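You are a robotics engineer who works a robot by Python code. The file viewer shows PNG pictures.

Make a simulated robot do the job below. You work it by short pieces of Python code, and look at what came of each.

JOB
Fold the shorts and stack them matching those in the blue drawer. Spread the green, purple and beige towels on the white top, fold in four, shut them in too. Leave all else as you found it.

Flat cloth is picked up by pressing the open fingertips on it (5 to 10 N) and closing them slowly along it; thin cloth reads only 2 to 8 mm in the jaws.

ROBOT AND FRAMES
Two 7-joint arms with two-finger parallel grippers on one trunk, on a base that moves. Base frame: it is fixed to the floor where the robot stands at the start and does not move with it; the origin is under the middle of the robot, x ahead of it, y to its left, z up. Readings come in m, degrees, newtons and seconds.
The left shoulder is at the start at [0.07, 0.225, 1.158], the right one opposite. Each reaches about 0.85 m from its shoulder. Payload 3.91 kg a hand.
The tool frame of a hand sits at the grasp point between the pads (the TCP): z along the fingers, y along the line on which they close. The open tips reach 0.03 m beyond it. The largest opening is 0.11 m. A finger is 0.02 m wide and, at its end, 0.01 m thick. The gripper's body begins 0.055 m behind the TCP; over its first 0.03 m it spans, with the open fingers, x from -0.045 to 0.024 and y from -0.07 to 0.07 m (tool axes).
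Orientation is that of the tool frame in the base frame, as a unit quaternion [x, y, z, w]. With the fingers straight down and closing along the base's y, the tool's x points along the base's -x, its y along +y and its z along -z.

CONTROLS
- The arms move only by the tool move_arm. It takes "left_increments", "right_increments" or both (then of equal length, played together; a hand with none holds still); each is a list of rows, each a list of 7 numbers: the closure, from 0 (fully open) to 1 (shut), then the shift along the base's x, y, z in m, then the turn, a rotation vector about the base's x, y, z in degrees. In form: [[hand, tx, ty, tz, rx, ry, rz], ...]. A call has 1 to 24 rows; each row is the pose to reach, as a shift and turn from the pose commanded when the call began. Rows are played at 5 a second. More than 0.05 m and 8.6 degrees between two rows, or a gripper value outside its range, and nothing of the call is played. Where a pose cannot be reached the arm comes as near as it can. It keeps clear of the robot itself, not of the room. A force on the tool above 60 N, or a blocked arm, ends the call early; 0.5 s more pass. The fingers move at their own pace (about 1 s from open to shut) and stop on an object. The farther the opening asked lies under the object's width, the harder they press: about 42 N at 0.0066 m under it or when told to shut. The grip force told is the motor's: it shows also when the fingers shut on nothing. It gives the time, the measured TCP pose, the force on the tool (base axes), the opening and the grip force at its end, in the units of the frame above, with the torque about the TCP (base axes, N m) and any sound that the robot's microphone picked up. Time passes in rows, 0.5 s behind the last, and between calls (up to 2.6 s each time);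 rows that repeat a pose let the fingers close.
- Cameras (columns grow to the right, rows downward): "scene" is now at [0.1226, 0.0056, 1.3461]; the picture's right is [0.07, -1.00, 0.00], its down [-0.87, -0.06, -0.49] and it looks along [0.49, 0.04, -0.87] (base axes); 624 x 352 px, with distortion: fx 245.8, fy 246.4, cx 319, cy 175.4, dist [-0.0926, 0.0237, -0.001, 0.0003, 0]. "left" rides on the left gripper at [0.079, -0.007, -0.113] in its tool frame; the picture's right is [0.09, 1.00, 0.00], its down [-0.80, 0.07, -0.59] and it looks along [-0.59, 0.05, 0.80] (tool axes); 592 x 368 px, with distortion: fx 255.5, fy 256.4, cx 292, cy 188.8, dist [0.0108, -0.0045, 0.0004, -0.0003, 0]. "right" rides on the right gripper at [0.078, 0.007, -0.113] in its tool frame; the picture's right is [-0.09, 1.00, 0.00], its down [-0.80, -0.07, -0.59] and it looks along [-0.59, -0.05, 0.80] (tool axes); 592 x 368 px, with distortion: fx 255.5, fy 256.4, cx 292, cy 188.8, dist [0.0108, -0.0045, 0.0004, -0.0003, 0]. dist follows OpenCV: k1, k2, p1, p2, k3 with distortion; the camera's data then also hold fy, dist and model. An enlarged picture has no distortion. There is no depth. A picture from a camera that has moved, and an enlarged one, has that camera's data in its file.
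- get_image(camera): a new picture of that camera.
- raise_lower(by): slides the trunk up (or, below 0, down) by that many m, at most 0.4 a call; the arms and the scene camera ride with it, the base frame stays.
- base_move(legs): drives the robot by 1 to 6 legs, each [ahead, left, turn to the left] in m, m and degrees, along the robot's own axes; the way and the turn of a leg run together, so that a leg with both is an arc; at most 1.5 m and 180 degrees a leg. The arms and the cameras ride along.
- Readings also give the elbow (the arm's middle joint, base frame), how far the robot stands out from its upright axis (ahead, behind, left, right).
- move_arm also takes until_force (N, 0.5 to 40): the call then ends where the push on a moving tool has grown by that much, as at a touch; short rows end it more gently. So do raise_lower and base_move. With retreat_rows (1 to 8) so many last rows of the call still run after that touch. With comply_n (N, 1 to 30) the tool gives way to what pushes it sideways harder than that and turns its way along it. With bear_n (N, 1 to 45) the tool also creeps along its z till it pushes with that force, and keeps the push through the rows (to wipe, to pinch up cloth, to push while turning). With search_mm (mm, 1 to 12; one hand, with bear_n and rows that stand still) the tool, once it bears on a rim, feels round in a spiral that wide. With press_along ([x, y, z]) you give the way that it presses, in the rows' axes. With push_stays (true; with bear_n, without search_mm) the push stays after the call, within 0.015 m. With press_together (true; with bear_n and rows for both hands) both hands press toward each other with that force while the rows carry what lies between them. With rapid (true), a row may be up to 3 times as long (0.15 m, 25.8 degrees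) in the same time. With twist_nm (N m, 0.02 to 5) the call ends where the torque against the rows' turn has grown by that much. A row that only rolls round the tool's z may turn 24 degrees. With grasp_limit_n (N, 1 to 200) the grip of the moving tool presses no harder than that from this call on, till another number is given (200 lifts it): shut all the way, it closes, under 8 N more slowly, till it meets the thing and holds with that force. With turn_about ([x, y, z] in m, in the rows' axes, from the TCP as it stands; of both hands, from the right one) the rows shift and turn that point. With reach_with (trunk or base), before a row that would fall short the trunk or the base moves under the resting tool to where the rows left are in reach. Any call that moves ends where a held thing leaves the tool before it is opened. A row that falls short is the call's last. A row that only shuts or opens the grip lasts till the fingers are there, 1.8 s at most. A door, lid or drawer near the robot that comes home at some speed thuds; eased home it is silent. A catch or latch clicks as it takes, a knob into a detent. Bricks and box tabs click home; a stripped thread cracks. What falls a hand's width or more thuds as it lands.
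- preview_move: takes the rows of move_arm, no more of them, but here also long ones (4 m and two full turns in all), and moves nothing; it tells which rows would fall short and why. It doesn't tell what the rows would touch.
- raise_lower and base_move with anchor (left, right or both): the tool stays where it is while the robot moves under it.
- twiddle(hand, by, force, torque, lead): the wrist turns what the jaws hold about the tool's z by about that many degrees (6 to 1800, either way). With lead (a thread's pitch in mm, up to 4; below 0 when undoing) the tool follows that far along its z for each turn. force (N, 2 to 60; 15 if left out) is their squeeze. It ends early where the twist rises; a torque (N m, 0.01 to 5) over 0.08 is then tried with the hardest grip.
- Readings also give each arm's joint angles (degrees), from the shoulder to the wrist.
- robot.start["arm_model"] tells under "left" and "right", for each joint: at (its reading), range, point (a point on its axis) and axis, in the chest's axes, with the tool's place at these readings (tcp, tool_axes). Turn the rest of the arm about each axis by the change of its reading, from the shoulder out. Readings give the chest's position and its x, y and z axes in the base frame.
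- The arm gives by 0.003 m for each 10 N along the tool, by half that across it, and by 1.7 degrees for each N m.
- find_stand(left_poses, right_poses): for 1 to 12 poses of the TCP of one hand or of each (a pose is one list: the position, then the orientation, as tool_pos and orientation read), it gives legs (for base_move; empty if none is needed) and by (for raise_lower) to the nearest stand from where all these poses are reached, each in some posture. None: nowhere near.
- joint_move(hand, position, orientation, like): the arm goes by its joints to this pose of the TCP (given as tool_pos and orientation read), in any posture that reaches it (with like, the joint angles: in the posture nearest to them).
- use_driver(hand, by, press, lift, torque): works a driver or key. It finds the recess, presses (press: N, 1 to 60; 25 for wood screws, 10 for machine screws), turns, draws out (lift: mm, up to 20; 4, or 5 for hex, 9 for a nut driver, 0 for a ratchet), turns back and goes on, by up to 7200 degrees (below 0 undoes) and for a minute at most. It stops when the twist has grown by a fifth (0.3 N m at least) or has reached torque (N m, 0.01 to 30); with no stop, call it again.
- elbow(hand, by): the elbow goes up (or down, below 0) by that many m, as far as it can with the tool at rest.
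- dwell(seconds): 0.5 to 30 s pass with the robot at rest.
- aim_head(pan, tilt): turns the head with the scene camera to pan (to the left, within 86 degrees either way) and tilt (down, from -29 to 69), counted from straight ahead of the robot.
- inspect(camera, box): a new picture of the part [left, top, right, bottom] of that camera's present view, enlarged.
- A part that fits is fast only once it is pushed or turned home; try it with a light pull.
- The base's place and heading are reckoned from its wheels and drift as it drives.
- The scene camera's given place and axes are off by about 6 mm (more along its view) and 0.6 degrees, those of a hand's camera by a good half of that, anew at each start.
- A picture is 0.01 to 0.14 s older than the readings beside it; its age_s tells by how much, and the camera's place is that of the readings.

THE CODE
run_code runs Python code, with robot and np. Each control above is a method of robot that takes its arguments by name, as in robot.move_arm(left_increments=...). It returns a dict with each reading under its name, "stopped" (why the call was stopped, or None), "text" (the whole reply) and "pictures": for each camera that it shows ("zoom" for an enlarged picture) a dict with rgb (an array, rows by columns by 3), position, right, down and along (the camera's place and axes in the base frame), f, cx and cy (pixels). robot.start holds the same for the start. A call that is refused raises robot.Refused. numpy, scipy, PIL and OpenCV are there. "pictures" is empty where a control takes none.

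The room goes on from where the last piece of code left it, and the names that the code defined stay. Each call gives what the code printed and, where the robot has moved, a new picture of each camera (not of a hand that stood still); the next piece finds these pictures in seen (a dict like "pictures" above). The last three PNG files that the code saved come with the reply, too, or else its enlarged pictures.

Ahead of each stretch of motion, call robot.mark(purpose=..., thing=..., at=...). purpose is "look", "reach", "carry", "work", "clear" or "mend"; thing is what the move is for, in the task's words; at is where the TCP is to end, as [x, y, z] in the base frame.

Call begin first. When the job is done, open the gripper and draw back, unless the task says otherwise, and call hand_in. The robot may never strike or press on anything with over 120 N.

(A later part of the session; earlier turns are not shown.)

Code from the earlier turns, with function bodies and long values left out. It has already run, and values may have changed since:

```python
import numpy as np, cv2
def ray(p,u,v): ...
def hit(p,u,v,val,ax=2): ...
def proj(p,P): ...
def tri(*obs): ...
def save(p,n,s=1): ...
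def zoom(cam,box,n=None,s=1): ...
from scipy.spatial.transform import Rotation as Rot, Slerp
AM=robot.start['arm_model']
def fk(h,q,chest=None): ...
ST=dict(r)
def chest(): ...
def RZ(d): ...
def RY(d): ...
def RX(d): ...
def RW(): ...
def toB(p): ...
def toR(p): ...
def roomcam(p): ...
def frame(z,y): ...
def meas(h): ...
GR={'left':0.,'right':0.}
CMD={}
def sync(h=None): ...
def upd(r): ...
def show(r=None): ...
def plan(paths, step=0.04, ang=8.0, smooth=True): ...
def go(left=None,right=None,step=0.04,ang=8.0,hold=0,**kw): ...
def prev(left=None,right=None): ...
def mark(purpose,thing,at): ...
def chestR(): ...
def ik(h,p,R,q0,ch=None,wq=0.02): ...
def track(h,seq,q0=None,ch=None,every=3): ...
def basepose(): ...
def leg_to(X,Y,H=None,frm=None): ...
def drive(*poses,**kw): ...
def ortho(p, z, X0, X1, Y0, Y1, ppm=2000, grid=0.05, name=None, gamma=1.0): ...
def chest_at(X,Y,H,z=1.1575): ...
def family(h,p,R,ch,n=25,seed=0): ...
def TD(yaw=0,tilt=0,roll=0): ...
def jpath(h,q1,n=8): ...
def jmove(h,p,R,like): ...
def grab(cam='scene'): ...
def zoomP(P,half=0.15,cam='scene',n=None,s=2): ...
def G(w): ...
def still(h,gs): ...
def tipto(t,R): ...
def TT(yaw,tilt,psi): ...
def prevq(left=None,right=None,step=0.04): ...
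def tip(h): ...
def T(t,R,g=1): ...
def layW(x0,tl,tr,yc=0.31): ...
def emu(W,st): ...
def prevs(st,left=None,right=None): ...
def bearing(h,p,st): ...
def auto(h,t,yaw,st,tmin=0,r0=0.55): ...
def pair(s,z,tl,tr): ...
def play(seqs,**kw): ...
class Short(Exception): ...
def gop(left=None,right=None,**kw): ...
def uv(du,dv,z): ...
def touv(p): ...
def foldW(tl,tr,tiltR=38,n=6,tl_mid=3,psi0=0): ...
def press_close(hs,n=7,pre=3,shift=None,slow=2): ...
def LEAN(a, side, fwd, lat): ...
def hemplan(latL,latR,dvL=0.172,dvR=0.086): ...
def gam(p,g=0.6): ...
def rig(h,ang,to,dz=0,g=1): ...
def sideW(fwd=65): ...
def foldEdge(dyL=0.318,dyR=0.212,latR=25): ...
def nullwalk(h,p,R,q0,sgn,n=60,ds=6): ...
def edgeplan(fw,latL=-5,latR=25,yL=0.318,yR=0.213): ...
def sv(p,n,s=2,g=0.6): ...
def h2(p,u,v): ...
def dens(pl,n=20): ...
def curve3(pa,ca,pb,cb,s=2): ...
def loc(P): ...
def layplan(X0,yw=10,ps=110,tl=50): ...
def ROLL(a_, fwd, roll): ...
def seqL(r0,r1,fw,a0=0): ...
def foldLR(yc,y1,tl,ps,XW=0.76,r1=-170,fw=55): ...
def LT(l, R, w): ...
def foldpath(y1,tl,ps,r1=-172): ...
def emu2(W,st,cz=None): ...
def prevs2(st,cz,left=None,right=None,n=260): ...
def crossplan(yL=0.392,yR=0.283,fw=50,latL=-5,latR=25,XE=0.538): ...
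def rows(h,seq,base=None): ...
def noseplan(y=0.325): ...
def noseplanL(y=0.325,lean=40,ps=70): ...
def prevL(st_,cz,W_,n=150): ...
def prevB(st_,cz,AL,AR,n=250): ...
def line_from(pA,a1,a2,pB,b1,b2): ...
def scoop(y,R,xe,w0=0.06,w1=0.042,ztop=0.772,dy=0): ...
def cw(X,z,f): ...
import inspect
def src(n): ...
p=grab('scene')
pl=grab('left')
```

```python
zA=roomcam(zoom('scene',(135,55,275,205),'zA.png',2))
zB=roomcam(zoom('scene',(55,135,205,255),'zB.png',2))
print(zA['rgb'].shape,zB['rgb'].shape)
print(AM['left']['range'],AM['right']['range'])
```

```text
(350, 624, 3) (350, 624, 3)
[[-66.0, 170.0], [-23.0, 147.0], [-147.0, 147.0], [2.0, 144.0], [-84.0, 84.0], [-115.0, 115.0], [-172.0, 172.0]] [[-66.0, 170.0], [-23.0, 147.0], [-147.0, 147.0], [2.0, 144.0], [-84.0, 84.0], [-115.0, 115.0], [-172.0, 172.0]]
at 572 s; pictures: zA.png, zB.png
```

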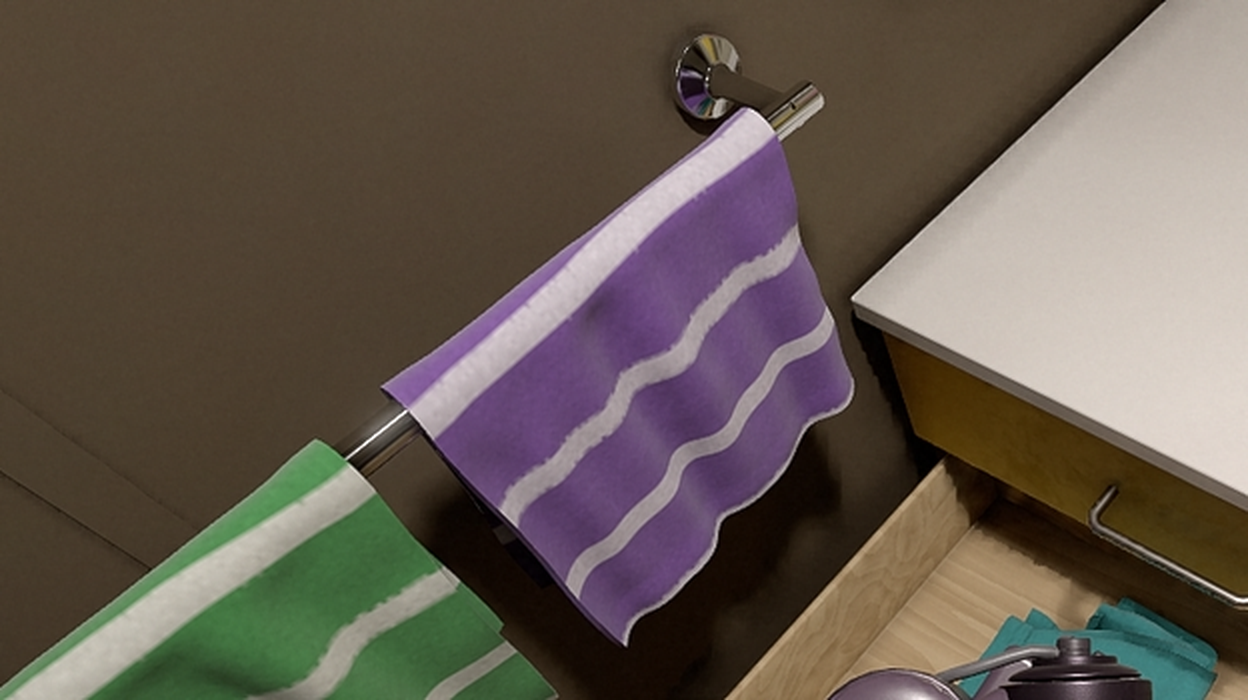

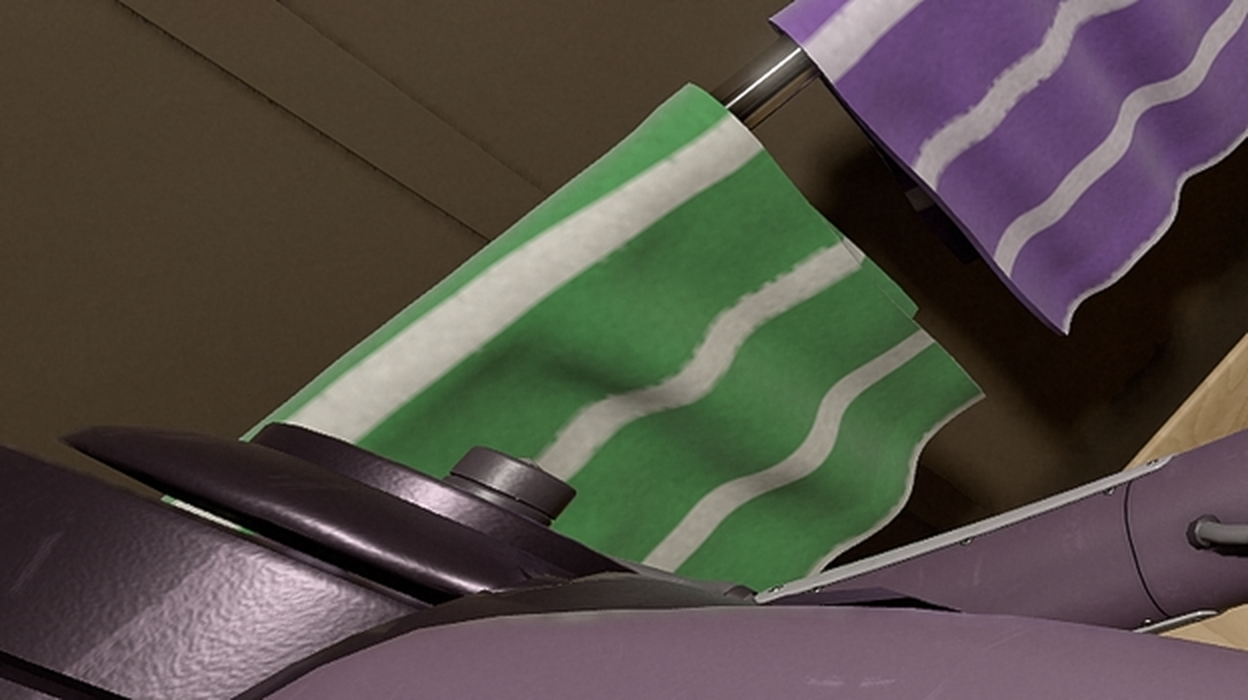

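```python
def railR(h,yaw_in,pitch,tw=0):
    # fingers toward wall (+Y), yawed inward, pitched up; closing axis = wall normal made perpendicular to fingers
    s=1 if h=='left' else -1
    z=np.array([s*np.sin(np.radians(yaw_in))*np.cos(np.radians(pitch)),np.cos(np.radians(yaw_in))*np.cos(np.radians(pitch)),np.sin(np.radians(pitch))])
    R=frame(z,[0,1,0])
    if R[:,0]@np.array([-s*0.5,0,1])<0: R=R@RZ(180)
    return R@RZ(tw)
for h in('left','right'): print(h,railR(h,39,22).round(2))
print(ROLL(51,112,65).round(2))
for st,cz in [((0.115,-0.05,88),1.15),((0.115,-0.05,88),1.05),((0.115,-0.10,88),1.05),((0.115,-0.05,88),0.98)]:
  for yi,pt in[(39,22),(30,28),(40,10)]:
    RL=railR('left',yi,pt);RR=railR('right',yi,pt)
    L=[T([-0.06,0.45,0.76],railR('left',yi,0),G(.04)),T([0.02,0.57,0.80],RL,G(.04))]
    Rr=[T([0.29,0.45,0.76],railR('right',yi,0),G(.04)),T([0.21,0.57,0.80],RR,G(.04))]
    print(st,cz,yi,pt,prevs2(st,cz,L,Rr,400))
```

```text
left [[-0.54  0.61  0.58]
 [ 0.   -0.69  0.72]
 [ 0.84  0.39  0.37]]
right [[ 0.54  0.61 -0.58]
 [-0.    0.69  0.72]
 [ 0.84 -0.39  0.37]]
[[-0.54  0.6   0.58]
 [ 0.   -0.69  0.72]
 [ 0.84  0.39  0.37]]
(0.115, -0.05, 88) 1.15 39 22 left : row 1, 2 (row 1: the arm would meet the robot's body; short by 0.103 m and 137.0 degrees; another posture of the arm reaches the last pose)
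(0.115, -0.05, 88) 1.15 30 28 left : row 1, 2 (row 1: joint 3, 6 at its end; short by 0.043 m and 59.0 degrees; another posture of the arm reaches the last pose)
(0.115, -0.05, 88) 1.15 40 10 left : row 1, 2 (row 1: the arm would meet the robot's body; short by 0.103 m and 135.0 degrees; another posture of the arm reaches the last pose)
(0.115, -0.05, 88) 1.05 39 22 left : row 1, 2 (row 1: the arm would meet the robot's body; short by 0.151 m and 144.0 degrees; another posture of the arm reaches the last pose)
(0.115, -0.05, 88) 1.05 30 28 left : row 1, 2 (row 1: joint 3, 6 at its end; short by 0.066 m and 64.0 degrees; another posture of the arm reaches the last pose)
(0.115, -0.05, 88) 1.05 40 10 left : row 1, 2 (row 1: the arm would meet the robot's body; short by 0.151 m and 144.0 degrees; another posture of the arm reaches the last pose)
(0.115, -0.1, 88) 1.05 39 22 left : row 1, 2 (row 1: the arm would meet the robot's body; short by 0.179 m and 144.0 degrees; another posture of the arm reaches the last pose)
(0.115, -0.1, 88) 1.05 30 28 left : row 1, 2 (row 1: joint 3, 6 at its end; short by 0.052 m and 43.0 degrees; another posture of the arm reaches the last pose)
(0.115, -0.1, 88) 1.05 40 10 left : row 1, 2 (row 1: the arm would meet the robot's body; short by 0.18 m and 144.0 degrees; another posture of the arm reaches the last pose)
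(0.115, -0.05, 88) 0.98 39 22 left : row 1, 2 (row 1: the arm would meet the robot's body; short by 0.195 m and 144.0 degrees; another posture of the arm reaches the last pose)
(0.115, -0.05, 88) 0.98 30 28 left : row 1, 2 (row 1: joint 3, 6 at its end; short by 0.079 m and 58.0 degrees; another posture of the arm reaches the last pose)
(0.115, -0.05, 88) 0.98 40 10 left : row 1, 2 (row 1: the arm would meet the robot's body; short by 0.195 m and 144.0 degrees; another posture of the arm reaches the last pose)
at 572 s; pictures: scene
```

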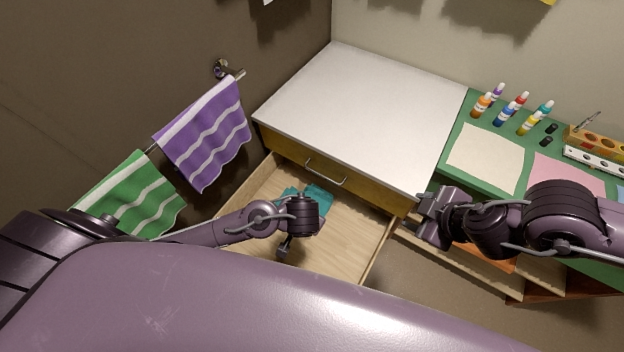

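```python
for st,cz in [((0.115,-0.05,88),1.15),((0.115,-0.05,88),1.05),((0.115,-0.10,88),1.05),((0.115,-0.05,88),0.98)]:
  for yi,pt in[(39,22),(30,28),(25,35)]:
    RL=railR('left',yi,pt);RR=railR('right',yi,pt)
    L=[T([-0.06,0.40,0.74],ROLL(90,50,0),G(.04)),T([-0.06,0.45,0.76],railR('left',yi,0),G(.04)),T([0.02,0.57,0.80],RL,G(.04))]
    Rr=[T([0.27,0.40,0.78],ROLL(110,60,160),G(.04)),T([0.29,0.45,0.76],railR('right',yi,0),G(.04)),T([0.21,0.57,0.80],RR,G(.04))]
    print(st,cz,yi,pt,prevs2(st,cz,L,Rr,400))
```

```text
(0.115, -0.05, 88) 1.15 39 22 every row is in reach
(0.115, -0.05, 88) 1.15 30 28 every row is in reach
(0.115, -0.05, 88) 1.15 25 35 every row is in reach
(0.115, -0.05, 88) 1.05 39 22 every row is in reach
(0.115, -0.05, 88) 1.05 30 28 every row is in reach
(0.115, -0.05, 88) 1.05 25 35 left : row 2, 3 (row 2: joint 3, 6 at its end; short by 0.014 m and 33.0 degrees; another posture of the arm reaches the last pose)
(0.115, -0.1, 88) 1.05 39 22 every row is in reach
(0.115, -0.1, 88) 1.05 30 28 every row is in reach
(0.115, -0.1, 88) 1.05 25 35 every row is in reach
(0.115, -0.05, 88) 0.98 39 22 left : row 1, 2, 3 (row 1: joint 4, 5 at its end; short by 0.015 m and 5.0 degrees; another posture of the arm reaches the last pose)
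right : row 1, 2, 3 (row 1: joint 4, 5 at its end; short by 0.048 m and 25.0 degrees; another posture of the arm reaches the last pose)
(0.115, -0.05, 88) 0.98 30 28 left : row 1, 2, 3 (row 1: joint 4, 5 at its end; short by 0.015 m and 5.0 degrees; another posture of the arm reaches the last pose)
right : row 1, 2, 3 (row 1: joint 4, 5 at its end; short by 0.048 m and 25.0 degrees; another posture of the arm reaches the last pose)
(0.115, -0.05, 88) 0.98 25 35 left : row 1, 2, 3 (row 1: joint 4, 5 at its end; short by 0.015 m and 5.0 degrees; another posture of the arm reaches the last pose)
right : row 1, 2, 3 (row 1: joint 4, 5 at its end; short by 0.048 m and 25.0 degrees; another posture of the arm reaches the last pose)
at 572 s; pictures: scene
```

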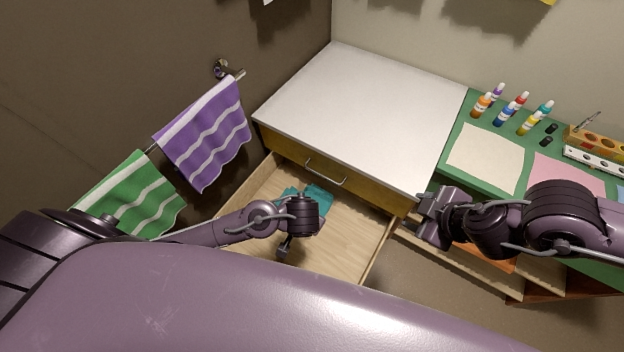

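```python
mark('reach','green towel',[-0.03,0.31,0.73])
r=drive((0.115,-0.05,88)); show(r)
r=upd(robot.aim_head(pan=0,tilt=40)); sync()
p=grab('scene'); save(p,'s.png',2)
```

```text
left p [-0.0344  0.3002  0.727 ] z [-0.22  0.36 -0.91] y [-0.94  0.19  0.3 ] F [1.1, 0.5, 0.8] w 0.0403 gf 0.0 q [-3.2, 39.3, -43.5, 124.8, -16.1, -89.9, 54.6] el [-0.29  0.02  0.91]
right p [0.237  0.3325 0.856 ] z [-0.33  0.43 -0.84] y [-0.23 -0.9  -0.37] F [0.4, 0.7, 4.2] w 0.06 gf 0.0 q [98.9, 62.6, -118.4, 139.5, -43.1, -30.0, 72.0] el [0.6  0.18 1.16]
t 576.0 base [ 0.1186 -0.0482] 90.2 chest z 1.1501 [0.43, 0.26, 0.48, 0.55]
at 577 s; pictures: scene, right, left, s.png
```

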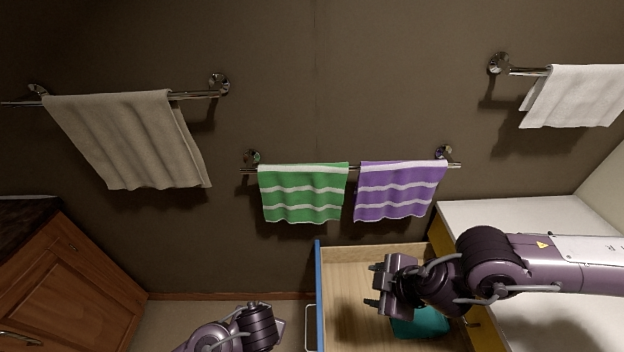

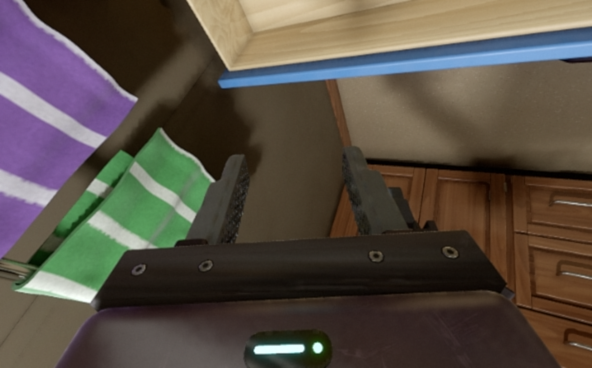

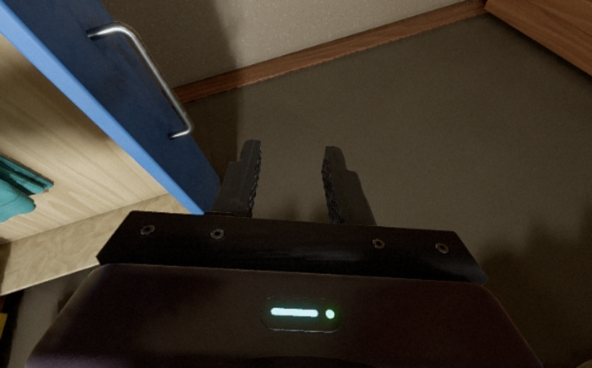

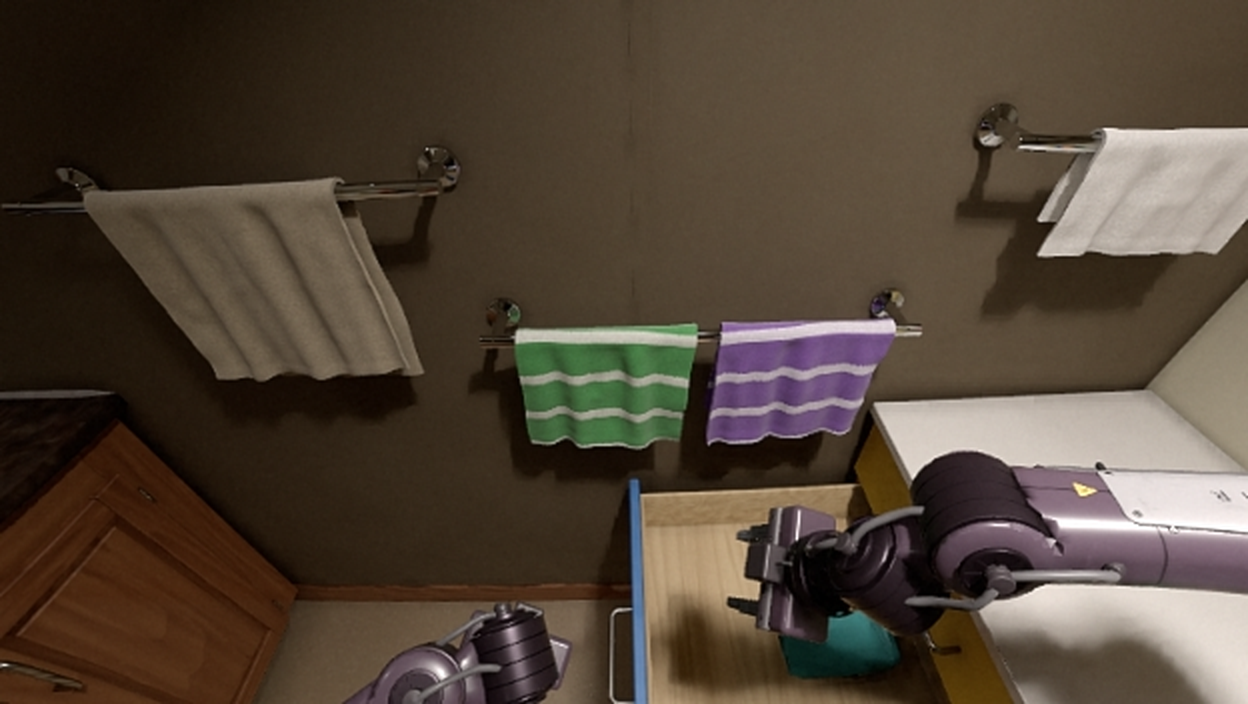

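```python
zG=roomcam(zoom('scene',(240,140,460,250),'zG.png',2))
zE=roomcam(zoom('scene',(0,65,240,205),'zE.png',2))
pR=grab('right'); sv(pR,'r.png',2,0.7)
pS=grab('scene'); print(pS['position'],pR['position'])
```

```text
[0.1187 0.0953 1.3673] [0.3443 0.272  0.9179]
at 577 s; pictures: zG.png, zE.png, r.png
```

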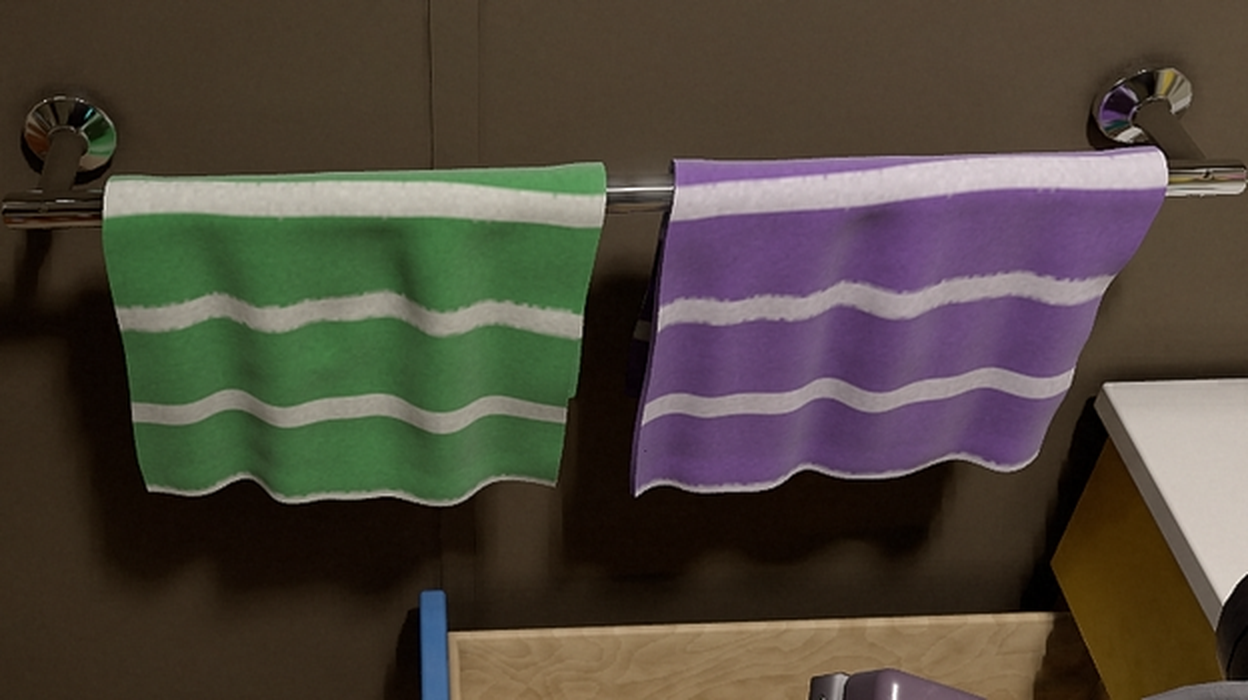

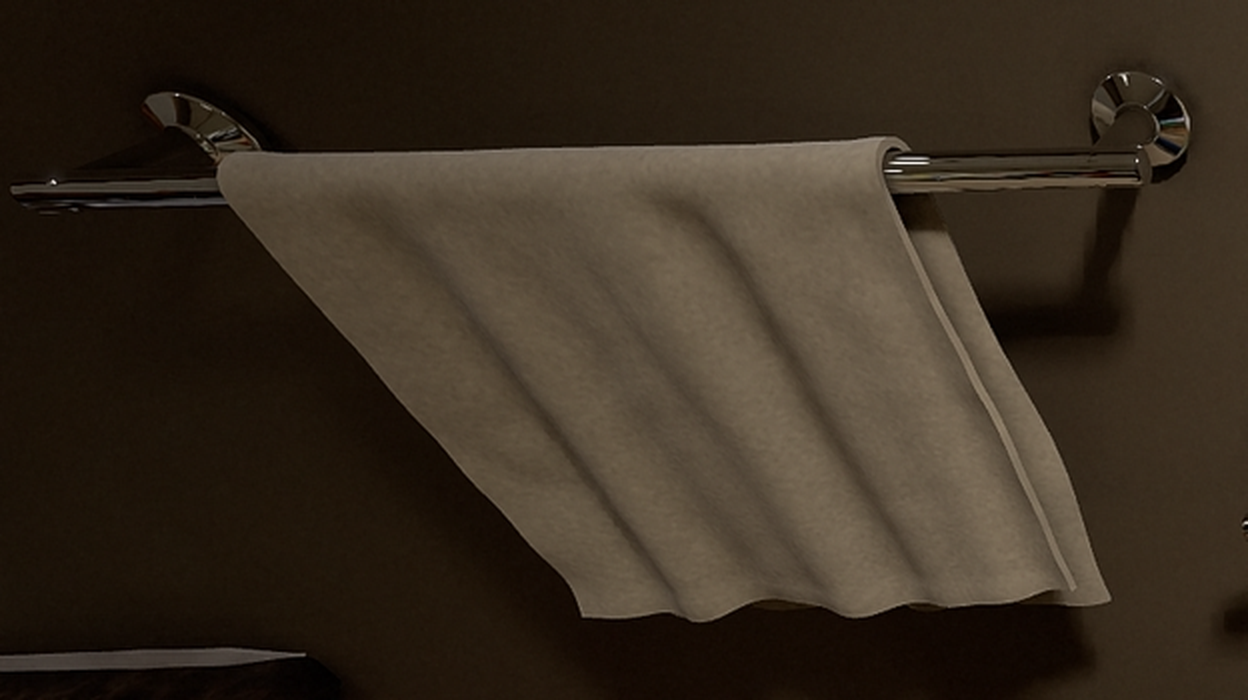

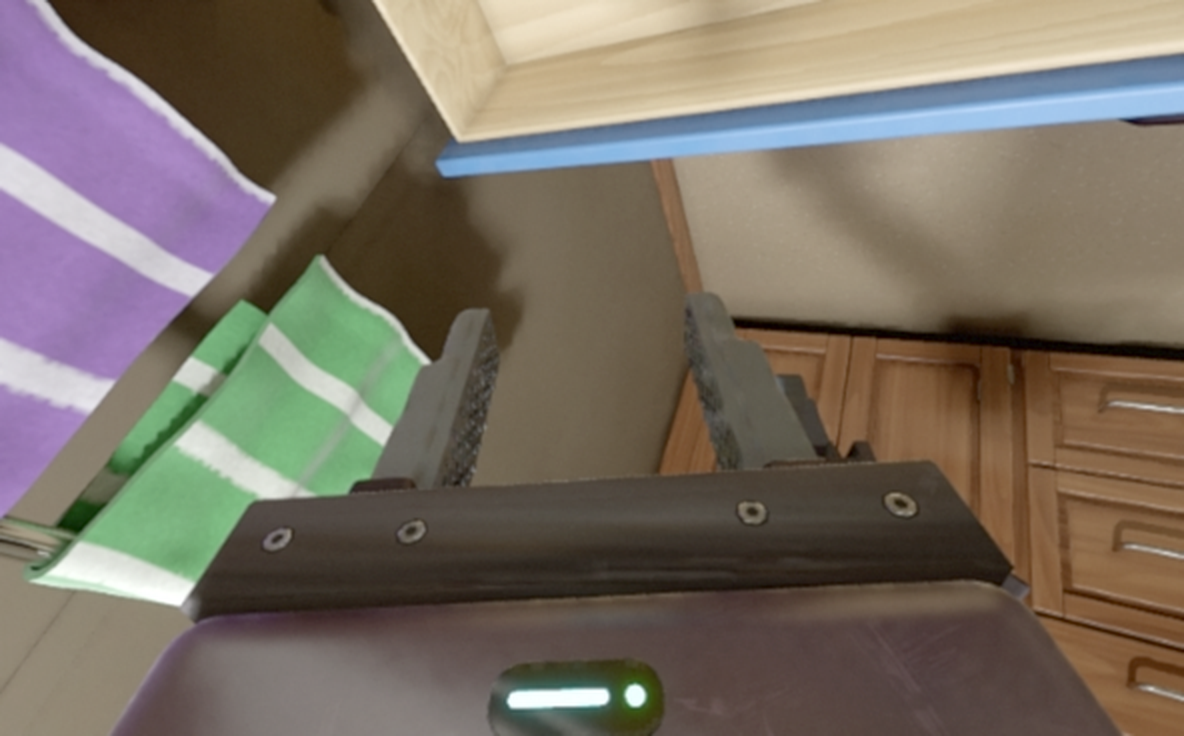

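```python
print('G front R',tri(h2(zG,557,486),h2(pR,322,255)), tri(h2(zG,557,486),h2(zB,985,397)))
print('G back R',tri(h2(zG,574,397),h2(pR,243,300)), tri(h2(zB,918,313),h2(pR,243,300)))
print('P front L',tri(h2(zG,636,496),h2(pR,275,199)), tri(h2(zG,636,496),h2(zA,626,646)))
print('G top R',tri(h2(zG,604,200),h2(pR,40,570)))
print('P front R',tri(h2(zG,1036,455),h2(zA,852,385)))
for Y in(0.55,0.56,0.57): print(Y,'G L',hit(zG,148/2,490/2,Y,1),'P R',hit(zG,1036/2,455/2,Y,1))
for nm,uv in dict(tl=(222,160),tr=(885,145),bl=(582,616),br=(1074,590),back=(1110,601),railend=(1143,165),rose=(1135,120)).items():
    print(nm,[hit(zE,uv[0]/2,uv[1]/2,Y,1).round(3) for Y in(0.565,0.585,0.605,0.655)])
print('top corner',hit(zG,1103/2,383/2,0.76))
```

```text
G front R (array([0.1782, 0.5791, 0.7712]), [0.006189870840224787, 0.006189870840224817]) (array([0.196 , 0.6053, 0.7368]), [0.012493363484326456, 0.012493363484326447])
G back R (array([0.1863, 0.6047, 0.8169]), [0.005956652197439737, 0.005956652197439596]) (array([0.2048, 0.5751, 0.8285]), [0.009895587077505196, 0.009895587077505286])
P front L (array([0.2217, 0.5739, 0.7694]), [0.00606914102630989, 0.006069141026310314]) (array([0.2335, 0.5538, 0.7928]), [0.013341076755426439, 0.013341076755426524])
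G top R (array([0.1904, 0.5838, 0.9758]), [0.002873480278884241, 0.002873480278884197])
P front R (array([0.2951, 0.3433, 1.0794]), [0.011133294093737029, 0.011133294093737107])
0.55 G L [-0.0361  0.55    0.8109] P R [0.4199 0.55   0.8392]
0.56 G L [-0.0395  0.56    0.7987] P R [0.4266 0.56   0.8275]
0.57 G L [-0.0429  0.57    0.7864] P R [0.4332 0.57   0.8159]
tl [array([-0.47 ,  0.565,  1.187]), array([-0.495,  0.585,  1.179]), array([-0.52 ,  0.605,  1.171]), array([-0.583,  0.655,  1.152])]
tr [array([-0.186,  0.565,  1.193]), array([-0.199,  0.585,  1.186]), array([-0.212,  0.605,  1.178]), array([-0.244,  0.655,  1.16 ])]
bl [array([-0.474,  0.565,  0.92 ]), array([-0.5  ,  0.585,  0.901]), array([-0.525,  0.605,  0.882]), array([-0.588,  0.655,  0.835])]
br [array([-0.184,  0.565,  0.941]), array([-0.197,  0.585,  0.923]), array([-0.21 ,  0.605,  0.905]), array([-0.242,  0.655,  0.859])]
back [array([-0.166,  0.565,  0.932]), array([-0.178,  0.585,  0.914]), array([-0.191,  0.605,  0.895]), array([-0.221,  0.655,  0.849])]
railend [array([-0.08 ,  0.565,  1.184]), array([-0.088,  0.585,  1.177]), array([-0.097,  0.605,  1.169]), array([-0.118,  0.655,  1.149])]
rose [array([-0.078,  0.565,  1.203]), array([-0.087,  0.585,  1.196]), array([-0.095,  0.605,  1.189]), array([-0.116,  0.655,  1.172])]
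top corner [0.5259 0.6762 0.76  ]
at 577 s; pictures: none, as the robot has not moved
```

```python
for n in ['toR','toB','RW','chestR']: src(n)
RL=railR('left',40,28);RR=railR('right',40,28)
cL=np.array([-0.044,0.573,0.78]);cR=np.array([0.180,0.578,0.773])
def diag(R): d=R[:,2]*[1,0,1]; return d/np.linalg.norm(d)
tL=cL+0.03*diag(RL); tR=cR+0.03*diag(RR)
L=[T([-0.08,0.40,0.73],ROLL(85,62,0),G(.06)),T(tL-0.07*RL[:,2],RL,G(.06))]
Rr=[T([0.23,0.42,0.78],ROLL(120,65,160),G(.06)),T(tR-0.07*RR[:,2],RR,G(.06))]
print(prevq(L,Rr))
s=plan({'left':L+[T(tL,RL,G(.06))],'right':Rr+[T(tR,RR,G(.06))]})
for h in s: print(h); track(h,s[h],every=4)
```

```text
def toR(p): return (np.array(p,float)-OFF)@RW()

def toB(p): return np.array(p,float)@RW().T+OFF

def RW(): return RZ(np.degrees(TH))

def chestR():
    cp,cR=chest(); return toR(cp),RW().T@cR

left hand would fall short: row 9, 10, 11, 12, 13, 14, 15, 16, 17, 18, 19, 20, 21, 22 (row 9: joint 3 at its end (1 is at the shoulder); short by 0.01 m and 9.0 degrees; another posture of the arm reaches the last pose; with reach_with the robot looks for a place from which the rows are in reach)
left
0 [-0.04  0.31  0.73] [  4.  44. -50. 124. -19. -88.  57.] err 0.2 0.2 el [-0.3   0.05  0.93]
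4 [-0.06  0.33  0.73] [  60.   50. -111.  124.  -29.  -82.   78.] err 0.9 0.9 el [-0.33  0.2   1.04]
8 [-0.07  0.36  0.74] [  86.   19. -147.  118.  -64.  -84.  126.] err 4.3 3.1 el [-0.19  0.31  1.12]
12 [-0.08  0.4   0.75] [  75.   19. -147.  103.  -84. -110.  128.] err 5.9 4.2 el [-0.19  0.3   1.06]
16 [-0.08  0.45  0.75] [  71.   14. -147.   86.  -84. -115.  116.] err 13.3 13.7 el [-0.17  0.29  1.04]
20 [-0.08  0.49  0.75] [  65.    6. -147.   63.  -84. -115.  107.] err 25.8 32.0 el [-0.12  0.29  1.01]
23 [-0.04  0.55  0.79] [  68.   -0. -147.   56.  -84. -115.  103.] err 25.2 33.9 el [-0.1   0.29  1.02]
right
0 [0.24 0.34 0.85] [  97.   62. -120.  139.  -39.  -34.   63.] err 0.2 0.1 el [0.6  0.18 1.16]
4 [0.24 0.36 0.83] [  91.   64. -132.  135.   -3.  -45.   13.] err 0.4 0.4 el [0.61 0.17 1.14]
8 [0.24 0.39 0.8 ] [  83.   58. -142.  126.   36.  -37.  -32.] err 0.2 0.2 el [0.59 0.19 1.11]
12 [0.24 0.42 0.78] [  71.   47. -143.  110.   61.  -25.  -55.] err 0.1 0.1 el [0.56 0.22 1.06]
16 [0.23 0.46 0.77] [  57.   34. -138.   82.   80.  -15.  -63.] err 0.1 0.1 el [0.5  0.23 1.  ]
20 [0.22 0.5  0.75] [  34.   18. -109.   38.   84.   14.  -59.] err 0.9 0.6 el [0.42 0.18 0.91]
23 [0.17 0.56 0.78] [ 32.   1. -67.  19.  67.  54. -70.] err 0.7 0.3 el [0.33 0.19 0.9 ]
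at 577 s; pictures: scene
```

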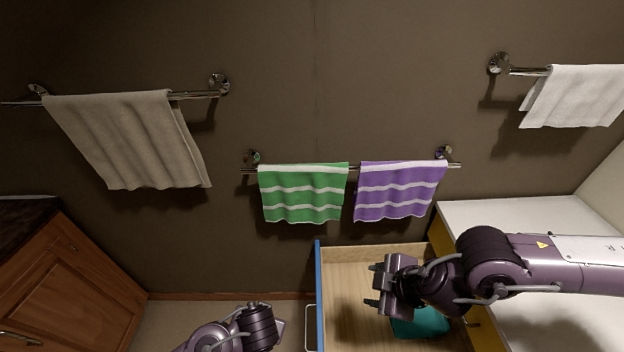

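```python
x,y,hd=basepose()
for cz in(1.15,1.08):
  ch=chest_at(x,y,hd,cz)
  for h,t,R in(('left',tL,RL),('right',tR,RR)):
    F=family(h,tipto(t,R),R,ch,14)
    print(cz,h)
    for q,P in sorted(F,key=lambda a:a[0][2]): print('  ',q.round(0),'el',P[3].round(2),'wr',P[5].round(2))
print(chestR()[0])
```

```text
1.15 left
   [ 30.  13. -63.  26.  67.  59. -64.] el [-0.16  0.17  0.9 ] wr [-0.15  0.42  0.7 ]
   [ 22.  20. -48.  47.  35.  61. -94.] el [-0.2   0.14  0.89] wr [-0.15  0.42  0.7 ]
   [ 36.  -0. -46.   2.  73.  78. -55.] el [-0.09  0.21  0.92] wr [-0.15  0.42  0.7 ]
   [  20.   20.  -41.   50.   22.   62. -104.] el [-0.2   0.13  0.89] wr [-0.15  0.42  0.7 ]
   [  17.   18.  -26.   52.   -9.   63. -129.] el [-0.19  0.12  0.88] wr [-0.15  0.42  0.7 ]
   [  17.   16.  -19.   50.  -24.   62. -141.] el [-0.18  0.12  0.88] wr [-0.15  0.42  0.7 ]
   [  18.   16.  -19.   49.  -26.   62. -143.] el [-0.18  0.12  0.88] wr [-0.15  0.42  0.7 ]
   [  18.   16.  -17.   48.  -29.   62. -146.] el [-0.18  0.13  0.88] wr [-0.15  0.42  0.7 ]
   [ 36.  11. -10.  14. -73.  64. 172.] el [-0.16  0.21  0.92] wr [-0.15  0.42  0.7 ]
   [  25.   12.   -6.   34.  -59.   58. -172.] el [-0.17  0.16  0.89] wr [-0.15  0.42  0.7 ]
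   [  56.   -5.  127.   29.   65. -109.    2.] el [-0.1   0.26  0.97] wr [-0.15  0.42  0.7 ]
   [  65.  -13.  147.   52.   -1. -110.   58.] el [-0.05  0.28  1.01] wr [-0.15  0.42  0.7 ]
1.15 right
   [ 30.   3. -64.  24.  61.  56. -76.] el [0.34 0.18 0.9 ] wr [0.28 0.43 0.69]
   [  24.   10.  -51.   42.   34.   58. -102.] el [0.38 0.15 0.88] wr [0.28 0.43 0.69]
   [  24.   10.  -50.   43.   31.   58. -104.] el [0.38 0.15 0.88] wr [0.28 0.43 0.69]
   [  22.   10.  -45.   45.   23.   59. -111.] el [0.38 0.15 0.88] wr [0.28 0.43 0.69]
   [  20.    9.  -31.   48.   -5.   59. -135.] el [0.38 0.14 0.88] wr [0.28 0.43 0.69]
   [  20.    7.  -23.   46.  -20.   59. -147.] el [0.37 0.14 0.88] wr [0.28 0.43 0.69]
   [  20.    7.  -23.   46.  -21.   59. -148.] el [0.37 0.14 0.88] wr [0.28 0.43 0.69]
   [  20.    6.  -21.   45.  -25.   59. -151.] el [0.37 0.14 0.88] wr [0.28 0.43 0.69]
   [  24.    3.   -9.   35.  -49.   56. -172.] el [0.35 0.16 0.89] wr [0.28 0.43 0.69]
   [ 33.   2.  -6.  18. -64.  58. 172.] el [0.35 0.2  0.91] wr [0.28 0.43 0.69]
   [ 57. -11. 140.  29.  56. -98.   1.] el [0.3  0.26 0.98] wr [0.28 0.43 0.69]
   [  64.  -19.  147.   47.   14. -103.   38.] el [0.26 0.27 1.01] wr [0.28 0.43 0.69]
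1.08 left
   [ 43.  31. -99.  53.  76.  24. -62.] el [-0.25  0.2   0.88] wr [-0.15  0.42  0.7 ]
   [ 23.  32. -55.  67.  39.  46. -91.] el [-0.25  0.13  0.84] wr [-0.15  0.42  0.7 ]
   [  17.   30.  -41.   70.   22.   49. -103.] el [-0.24  0.11  0.83] wr [-0.15  0.42  0.7 ]
   [  17.   30.  -41.   70.   21.   49. -104.] el [-0.24  0.11  0.83] wr [-0.15  0.42  0.7 ]
   [  12.   25.  -26.   71.   -1.   51. -120.] el [-0.22  0.09  0.81] wr [-0.15  0.42  0.7 ]
   [  11.   15.   -8.   68.  -32.   48. -142.] el [-0.18  0.09  0.8 ] wr [-0.15  0.42  0.7 ]
   [  11.   15.   -7.   68.  -32.   48. -143.] el [-0.18  0.09  0.8 ] wr [-0.15  0.42  0.7 ]
   [  17.    0.   22.   56.  -71.   29. -172.] el [-0.12  0.13  0.8 ] wr [-0.15  0.42  0.7 ]
   [  17.    0.   22.   56.  -71.   29. -172.] el [-0.12  0.13  0.8 ] wr [-0.15  0.42  0.7 ]
   [  77.  -20.  142.   71.   15. -115.   50.] el [-0.01  0.29  1.  ] wr [-0.15  0.42  0.7 ]
1.08 right
   [  44.   20. -102.   50.   74.   17.  -69.] el [0.43 0.22 0.87] wr [0.28 0.43 0.69]
   [ 26.  22. -61.  64.  39.  41. -98.] el [0.44 0.15 0.83] wr [0.28 0.43 0.69]
   [  20.   20.  -48.   67.   23.   45. -111.] el [0.43 0.13 0.82] wr [0.28 0.43 0.69]
   [  20.   20.  -47.   67.   23.   45. -111.] el [0.43 0.13 0.82] wr [0.28 0.43 0.69]
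   [  15.   15.  -33.   68.    3.   46. -126.] el [0.41 0.11 0.8 ] wr [0.28 0.43 0.69]
   [  12.    7.  -15.   66.  -26.   44. -147.] el [0.37 0.1  0.79] wr [0.28 0.43 0.69]
   [  12.    6.  -14.   66.  -27.   44. -149.] el [0.37 0.1  0.79] wr [0.28 0.43 0.69]
   [  15.   -5.    9.   58.  -57.   33. -172.] el [0.32 0.12 0.8 ] wr [0.28 0.43 0.69]
   [  15.   -5.    9.   58.  -57.   33. -172.] el [0.32 0.12 0.8 ] wr [0.28 0.43 0.69]
   [ 21. -14.  33.  49. -76.  15. 172.] el [0.28 0.14 0.81] wr [0.28 0.43 0.69]
[ 0.1187 -0.0448  1.1501]
at 577 s; pictures: none, as the robot has not moved
```

```python
def jpath(h,p1,R1,qlike,g,n=8,q0=None,ch=None,verbose=True,start=None):
    ch=ch or chestR(); q0=np.array(ST[h+'_joint angles'] if q0 is None else q0,float)
    q1,e,ea,P=ik(h,np.array(p1),R1,qlike,ch,0.02)
    ps=(start or CMD[h])[0]; d0=ps-fk(h,q0,ch)[0][-1]; g0=GR[h]; W=[]
    for i in range(1,n+1):
        a=i/n; q=q0+(q1-q0)*a; P,Rt=fk(h,q,ch); W.append((P[-1]+d0*(1-a),Rt,g0+(g-g0)*a))
        if verbose: print(h,i,'tip',(P[-1]+Rt[:,2]*0.03).round(2),'z',Rt[:,2].round(2),'cam',(P[-1]+Rt@[0.09,0,-0.113]).round(2),'wr',P[5].round(2),'el',P[3].round(2))
    W[-1]=(np.array(p1),R1,g)
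    if verbose: print('q1',q1.round(0),round(e,1),round(ea,1))
    return W
L=jpath('left',tipto(tL-0.07*RL[:,2],RL),RL,[12,25,-41,70,22,55,-104],G(.06))
Rr=jpath('right',tipto(tR-0.07*RR[:,2],RR),RR,[20,20,-55,65,35,50,-100],G(.06))
print(prevq(L,Rr))
```

```text
left 1 tip [-0.01  0.36  0.67] z [-0.01  0.45 -0.89] cam [-0.05  0.23  0.76] wr [-0.01  0.26  0.86] el [-0.28  0.03  0.9 ]
left 2 tip [0.01 0.42 0.65] z [ 0.17  0.58 -0.8 ] cam [-0.07  0.29  0.72] wr [-0.03  0.3   0.83] el [-0.27  0.04  0.9 ]
left 3 tip [0.02 0.48 0.66] z [ 0.3   0.71 -0.64] cam [-0.1   0.36  0.69] wr [-0.05  0.32  0.8 ] el [-0.26  0.05  0.89]
left 4 tip [0.01 0.52 0.67] z [ 0.39  0.81 -0.43] cam [-0.12  0.42  0.69] wr [-0.07  0.35  0.77] el [-0.25  0.06  0.89]
left 5 tip [-0.    0.55  0.69] z [ 0.44  0.88 -0.19] cam [-0.15  0.46  0.7 ] wr [-0.1   0.36  0.74] el [-0.24  0.07  0.89]
left 6 tip [-0.02  0.57  0.72] z [0.48 0.88 0.06] cam [-0.17  0.48  0.73] wr [-0.13  0.37  0.71] el [-0.23  0.08  0.88]
left 7 tip [-0.05  0.56  0.75] z [0.51 0.81 0.29] cam [-0.19  0.47  0.75] wr [-0.16  0.38  0.68] el [-0.22  0.09  0.88]
left 8 tip [-0.06  0.53  0.77] z [0.57 0.68 0.47] cam [-0.2   0.43  0.77] wr [-0.19  0.38  0.66] el [-0.21  0.1   0.88]
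q1 [  12.   23.  -36.   51.   22.   69. -105.] 0.0 0.0
right 1 tip [0.16 0.38 0.83] z [-0.53  0.35 -0.77] cam [0.31 0.35 0.9 ] wr [0.28 0.3  1.  ] el [0.58 0.2  1.14]
right 2 tip [0.1  0.42 0.85] z [-0.72  0.29 -0.63] cam [0.26 0.43 0.89] wr [0.26 0.36 0.98] el [0.56 0.22 1.1 ]
right 3 tip [0.05 0.46 0.87] z [-0.87  0.27 -0.4 ] cam [0.21 0.49 0.89] wr [0.24 0.4  0.96] el [0.54 0.23 1.06]
right 4 tip [0.03 0.51 0.9 ] z [-0.94  0.3  -0.14] cam [0.19 0.55 0.9 ] wr [0.23 0.44 0.93] el [0.52 0.23 1.02]
right 5 tip [0.04 0.55 0.91] z [-0.92  0.37  0.12] cam [0.21 0.58 0.9 ] wr [0.24 0.47 0.89] el [0.49 0.22 0.98]
right 6 tip [0.08 0.58 0.89] z [-0.83  0.46  0.32] cam [0.25 0.58 0.88] wr [0.26 0.47 0.82] el [0.46 0.2  0.93]
right 7 tip [0.14 0.57 0.84] z [-0.69  0.57  0.44] cam [0.3  0.53 0.83] wr [0.29 0.45 0.74] el [0.43 0.16 0.9 ]
right 8 tip [0.2  0.53 0.76] z [-0.57  0.68  0.47] cam [0.34 0.43 0.76] wr [0.32 0.38 0.66] el [0.4  0.12 0.87]
q1 [  17.   14.  -48.   46.   35.   63. -102.] 0.0 0.0
every row is in reach
at 577 s; pictures: scene
```

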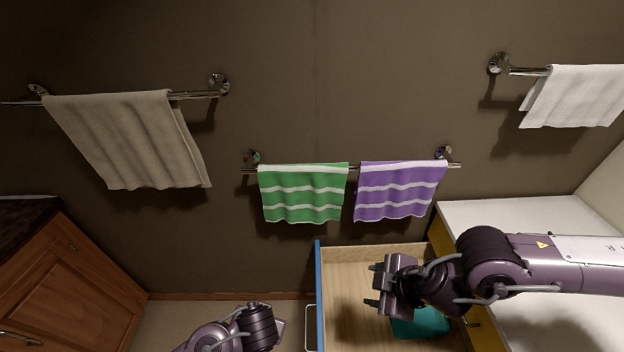

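```python
def straight(h,W,bow=(0,0,0)):
    t0=tip(h); t1=W[-1][0]+W[-1][1][:,2]*0.03; n=len(W)
    return [T(t0+(t1-t0)*(i+1)/n+np.array(bow)*np.sin(np.pi*(i+1)/n),R,g) for i,(p,R,g) in enumerate(W)]
def slerpW(h,t1,R1,g,n=8,bow=(0,0,0),via=None):
    Rs=[CMD[h][1]]+([via] if via is not None else [])+[R1]
    sl=Slerp(np.linspace(0,1,len(Rs)),Rot.from_matrix(Rs))
    W=[(tipto(t1,R1),sl((i+1)/n).as_matrix(),GR[h]+(g-GR[h])*(i+1)/n) for i in range(n)]
    return straight(h,W,bow)
L2=straight('left',L,(0,0.04,-0.04))
R2=slerpW('right',tR-0.07*RR[:,2],RR,G(.06),bow=(0,0.02,0))
print(prevq(L2,R2))
s=plan({'left':L2,'right':R2}); print(len(s['left']))
for h in s: print(h); track(h,s[h],every=3)
```

```text
every row is in reach
24
left
0 [-0.04  0.32  0.72] [ -5.  40. -39. 124. -20. -81.  49.] err 0.2 0.2 el [-0.29  0.02  0.91]
3 [-0.05  0.36  0.71] [ -4.  49. -36. 120. -18. -54.  35.] err 0.2 0.2 el [-0.33  0.02  0.95]
6 [-0.06  0.4   0.71] [ -3.  54. -42. 113.  -1. -31.  10.] err 0.1 0.1 el [-0.34  0.03  0.96]
9 [-0.06  0.43  0.71] [ -1.  53. -47. 104.  12. -11. -12.] err 0.1 0.1 el [-0.34  0.03  0.96]
12 [-0.07  0.45  0.71] [  1.  48. -51.  93.  23.   6. -31.] err 0.1 0.1 el [-0.32  0.04  0.94]
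15 [-0.07  0.47  0.72] [  5.  43. -55.  82.  32.  22. -47.] err 0.1 0.1 el [-0.3   0.05  0.92]
18 [-0.07  0.48  0.73] [  9.  36. -57.  69.  41.  37. -60.] err 0.1 0.1 el [-0.27  0.07  0.9 ]
21 [-0.08  0.5   0.74] [ 14.  28. -55.  53.  50.  53. -71.] err 0.2 0.1 el [-0.23  0.1   0.89]
23 [-0.08  0.51  0.75] [ 18.  21. -50.  41.  53.  67. -79.] err 0.3 0.2 el [-0.2   0.12  0.88]
right
0 [0.23 0.34 0.85] [  97.   60. -120.  138.  -39.  -37.   66.] err 0.2 0.1 el [0.6  0.19 1.16]
3 [0.23 0.38 0.84] [  95.   54. -134.  135.   -5.  -55.   32.] err 0.7 0.7 el [0.58 0.21 1.15]
6 [0.22 0.4  0.82] [  85.   42. -147.  124.   53.  -57.  -18.] err 0.8 0.6 el [0.54 0.25 1.11]
9 [0.22 0.43 0.8 ] [  73.   33. -147.  110.   79.  -49.  -44.] err 0.2 0.1 el [0.5  0.26 1.06]
12 [0.22 0.45 0.79] [  62.   31. -141.   96.   84.  -36.  -55.] err 0.2 0.2 el [0.49 0.25 1.01]
15 [0.22 0.47 0.78] [  52.   30. -132.   80.   84.  -22.  -60.] err 0.1 0.1 el [0.48 0.22 0.97]
18 [0.22 0.48 0.76] [  43.   26. -122.   62.   84.   -7.  -61.] err 0.1 0.1 el [0.46 0.2  0.94]
21 [0.21 0.5  0.75] [  33.   17. -106.   37.   84.   14.  -58.] err 0.6 0.4 el [0.41 0.18 0.9 ]
23 [0.21 0.51 0.75] [ 26.   7. -73.  22.  76.  51. -63.] err 3.0 1.6 el [0.36 0.16 0.88]
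at 577 s; pictures: scene
```

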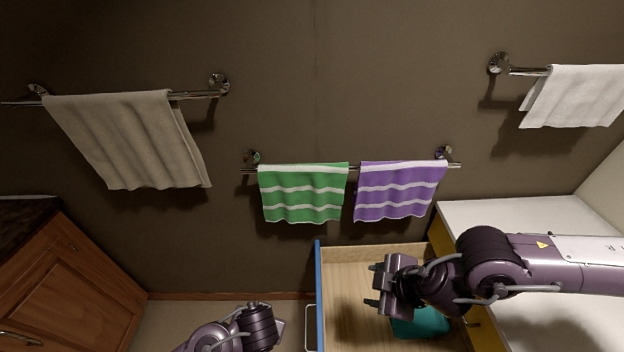

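```python
mark('reach','green towel',tipto(tL,RL))
r=gop(L2,R2); show(r)
pL=grab('left');pR=grab('right');pS=grab('scene')
save(pL,'l.png',2);save(pR,'r.png',2)
zG2=roomcam(zoom('scene',(215,150,415,290),'zG.png',2))
```

```text
> left joints allow a turn about the tool's z of: [120.0, -360.0]
  > right joints allow a turn about the tool's z of: [360.0, -110.0]
left p [-0.0781  0.5058  0.7513] z [0.56 0.68 0.47] y [ 0.52 -0.74  0.43] F [-3.0, 3.5, -0.7] w 0.0584 gf 0.0 q [17.9, 20.6, -50.3, 40.3, 55.2, 66.9, -77.1] el [-0.2   0.12  0.88]
right p [0.2131 0.5101 0.7443] z [-0.57  0.68  0.47] y [ 0.52  0.73 -0.43] F [-1.4, -0.1, 5.5] w 0.06 gf 0.0 q [23.6, 7.7, -62.8, 27.9, 67.6, 59.4, -72.2] el [0.37 0.15 0.88]
t 582.6 base [ 0.1186 -0.0482] 90.2 chest z 1.1504 [0.61, 0.26, 0.39, 0.32]
at 583 s; pictures: scene, right, left, l.png, r.png, zG.png
```

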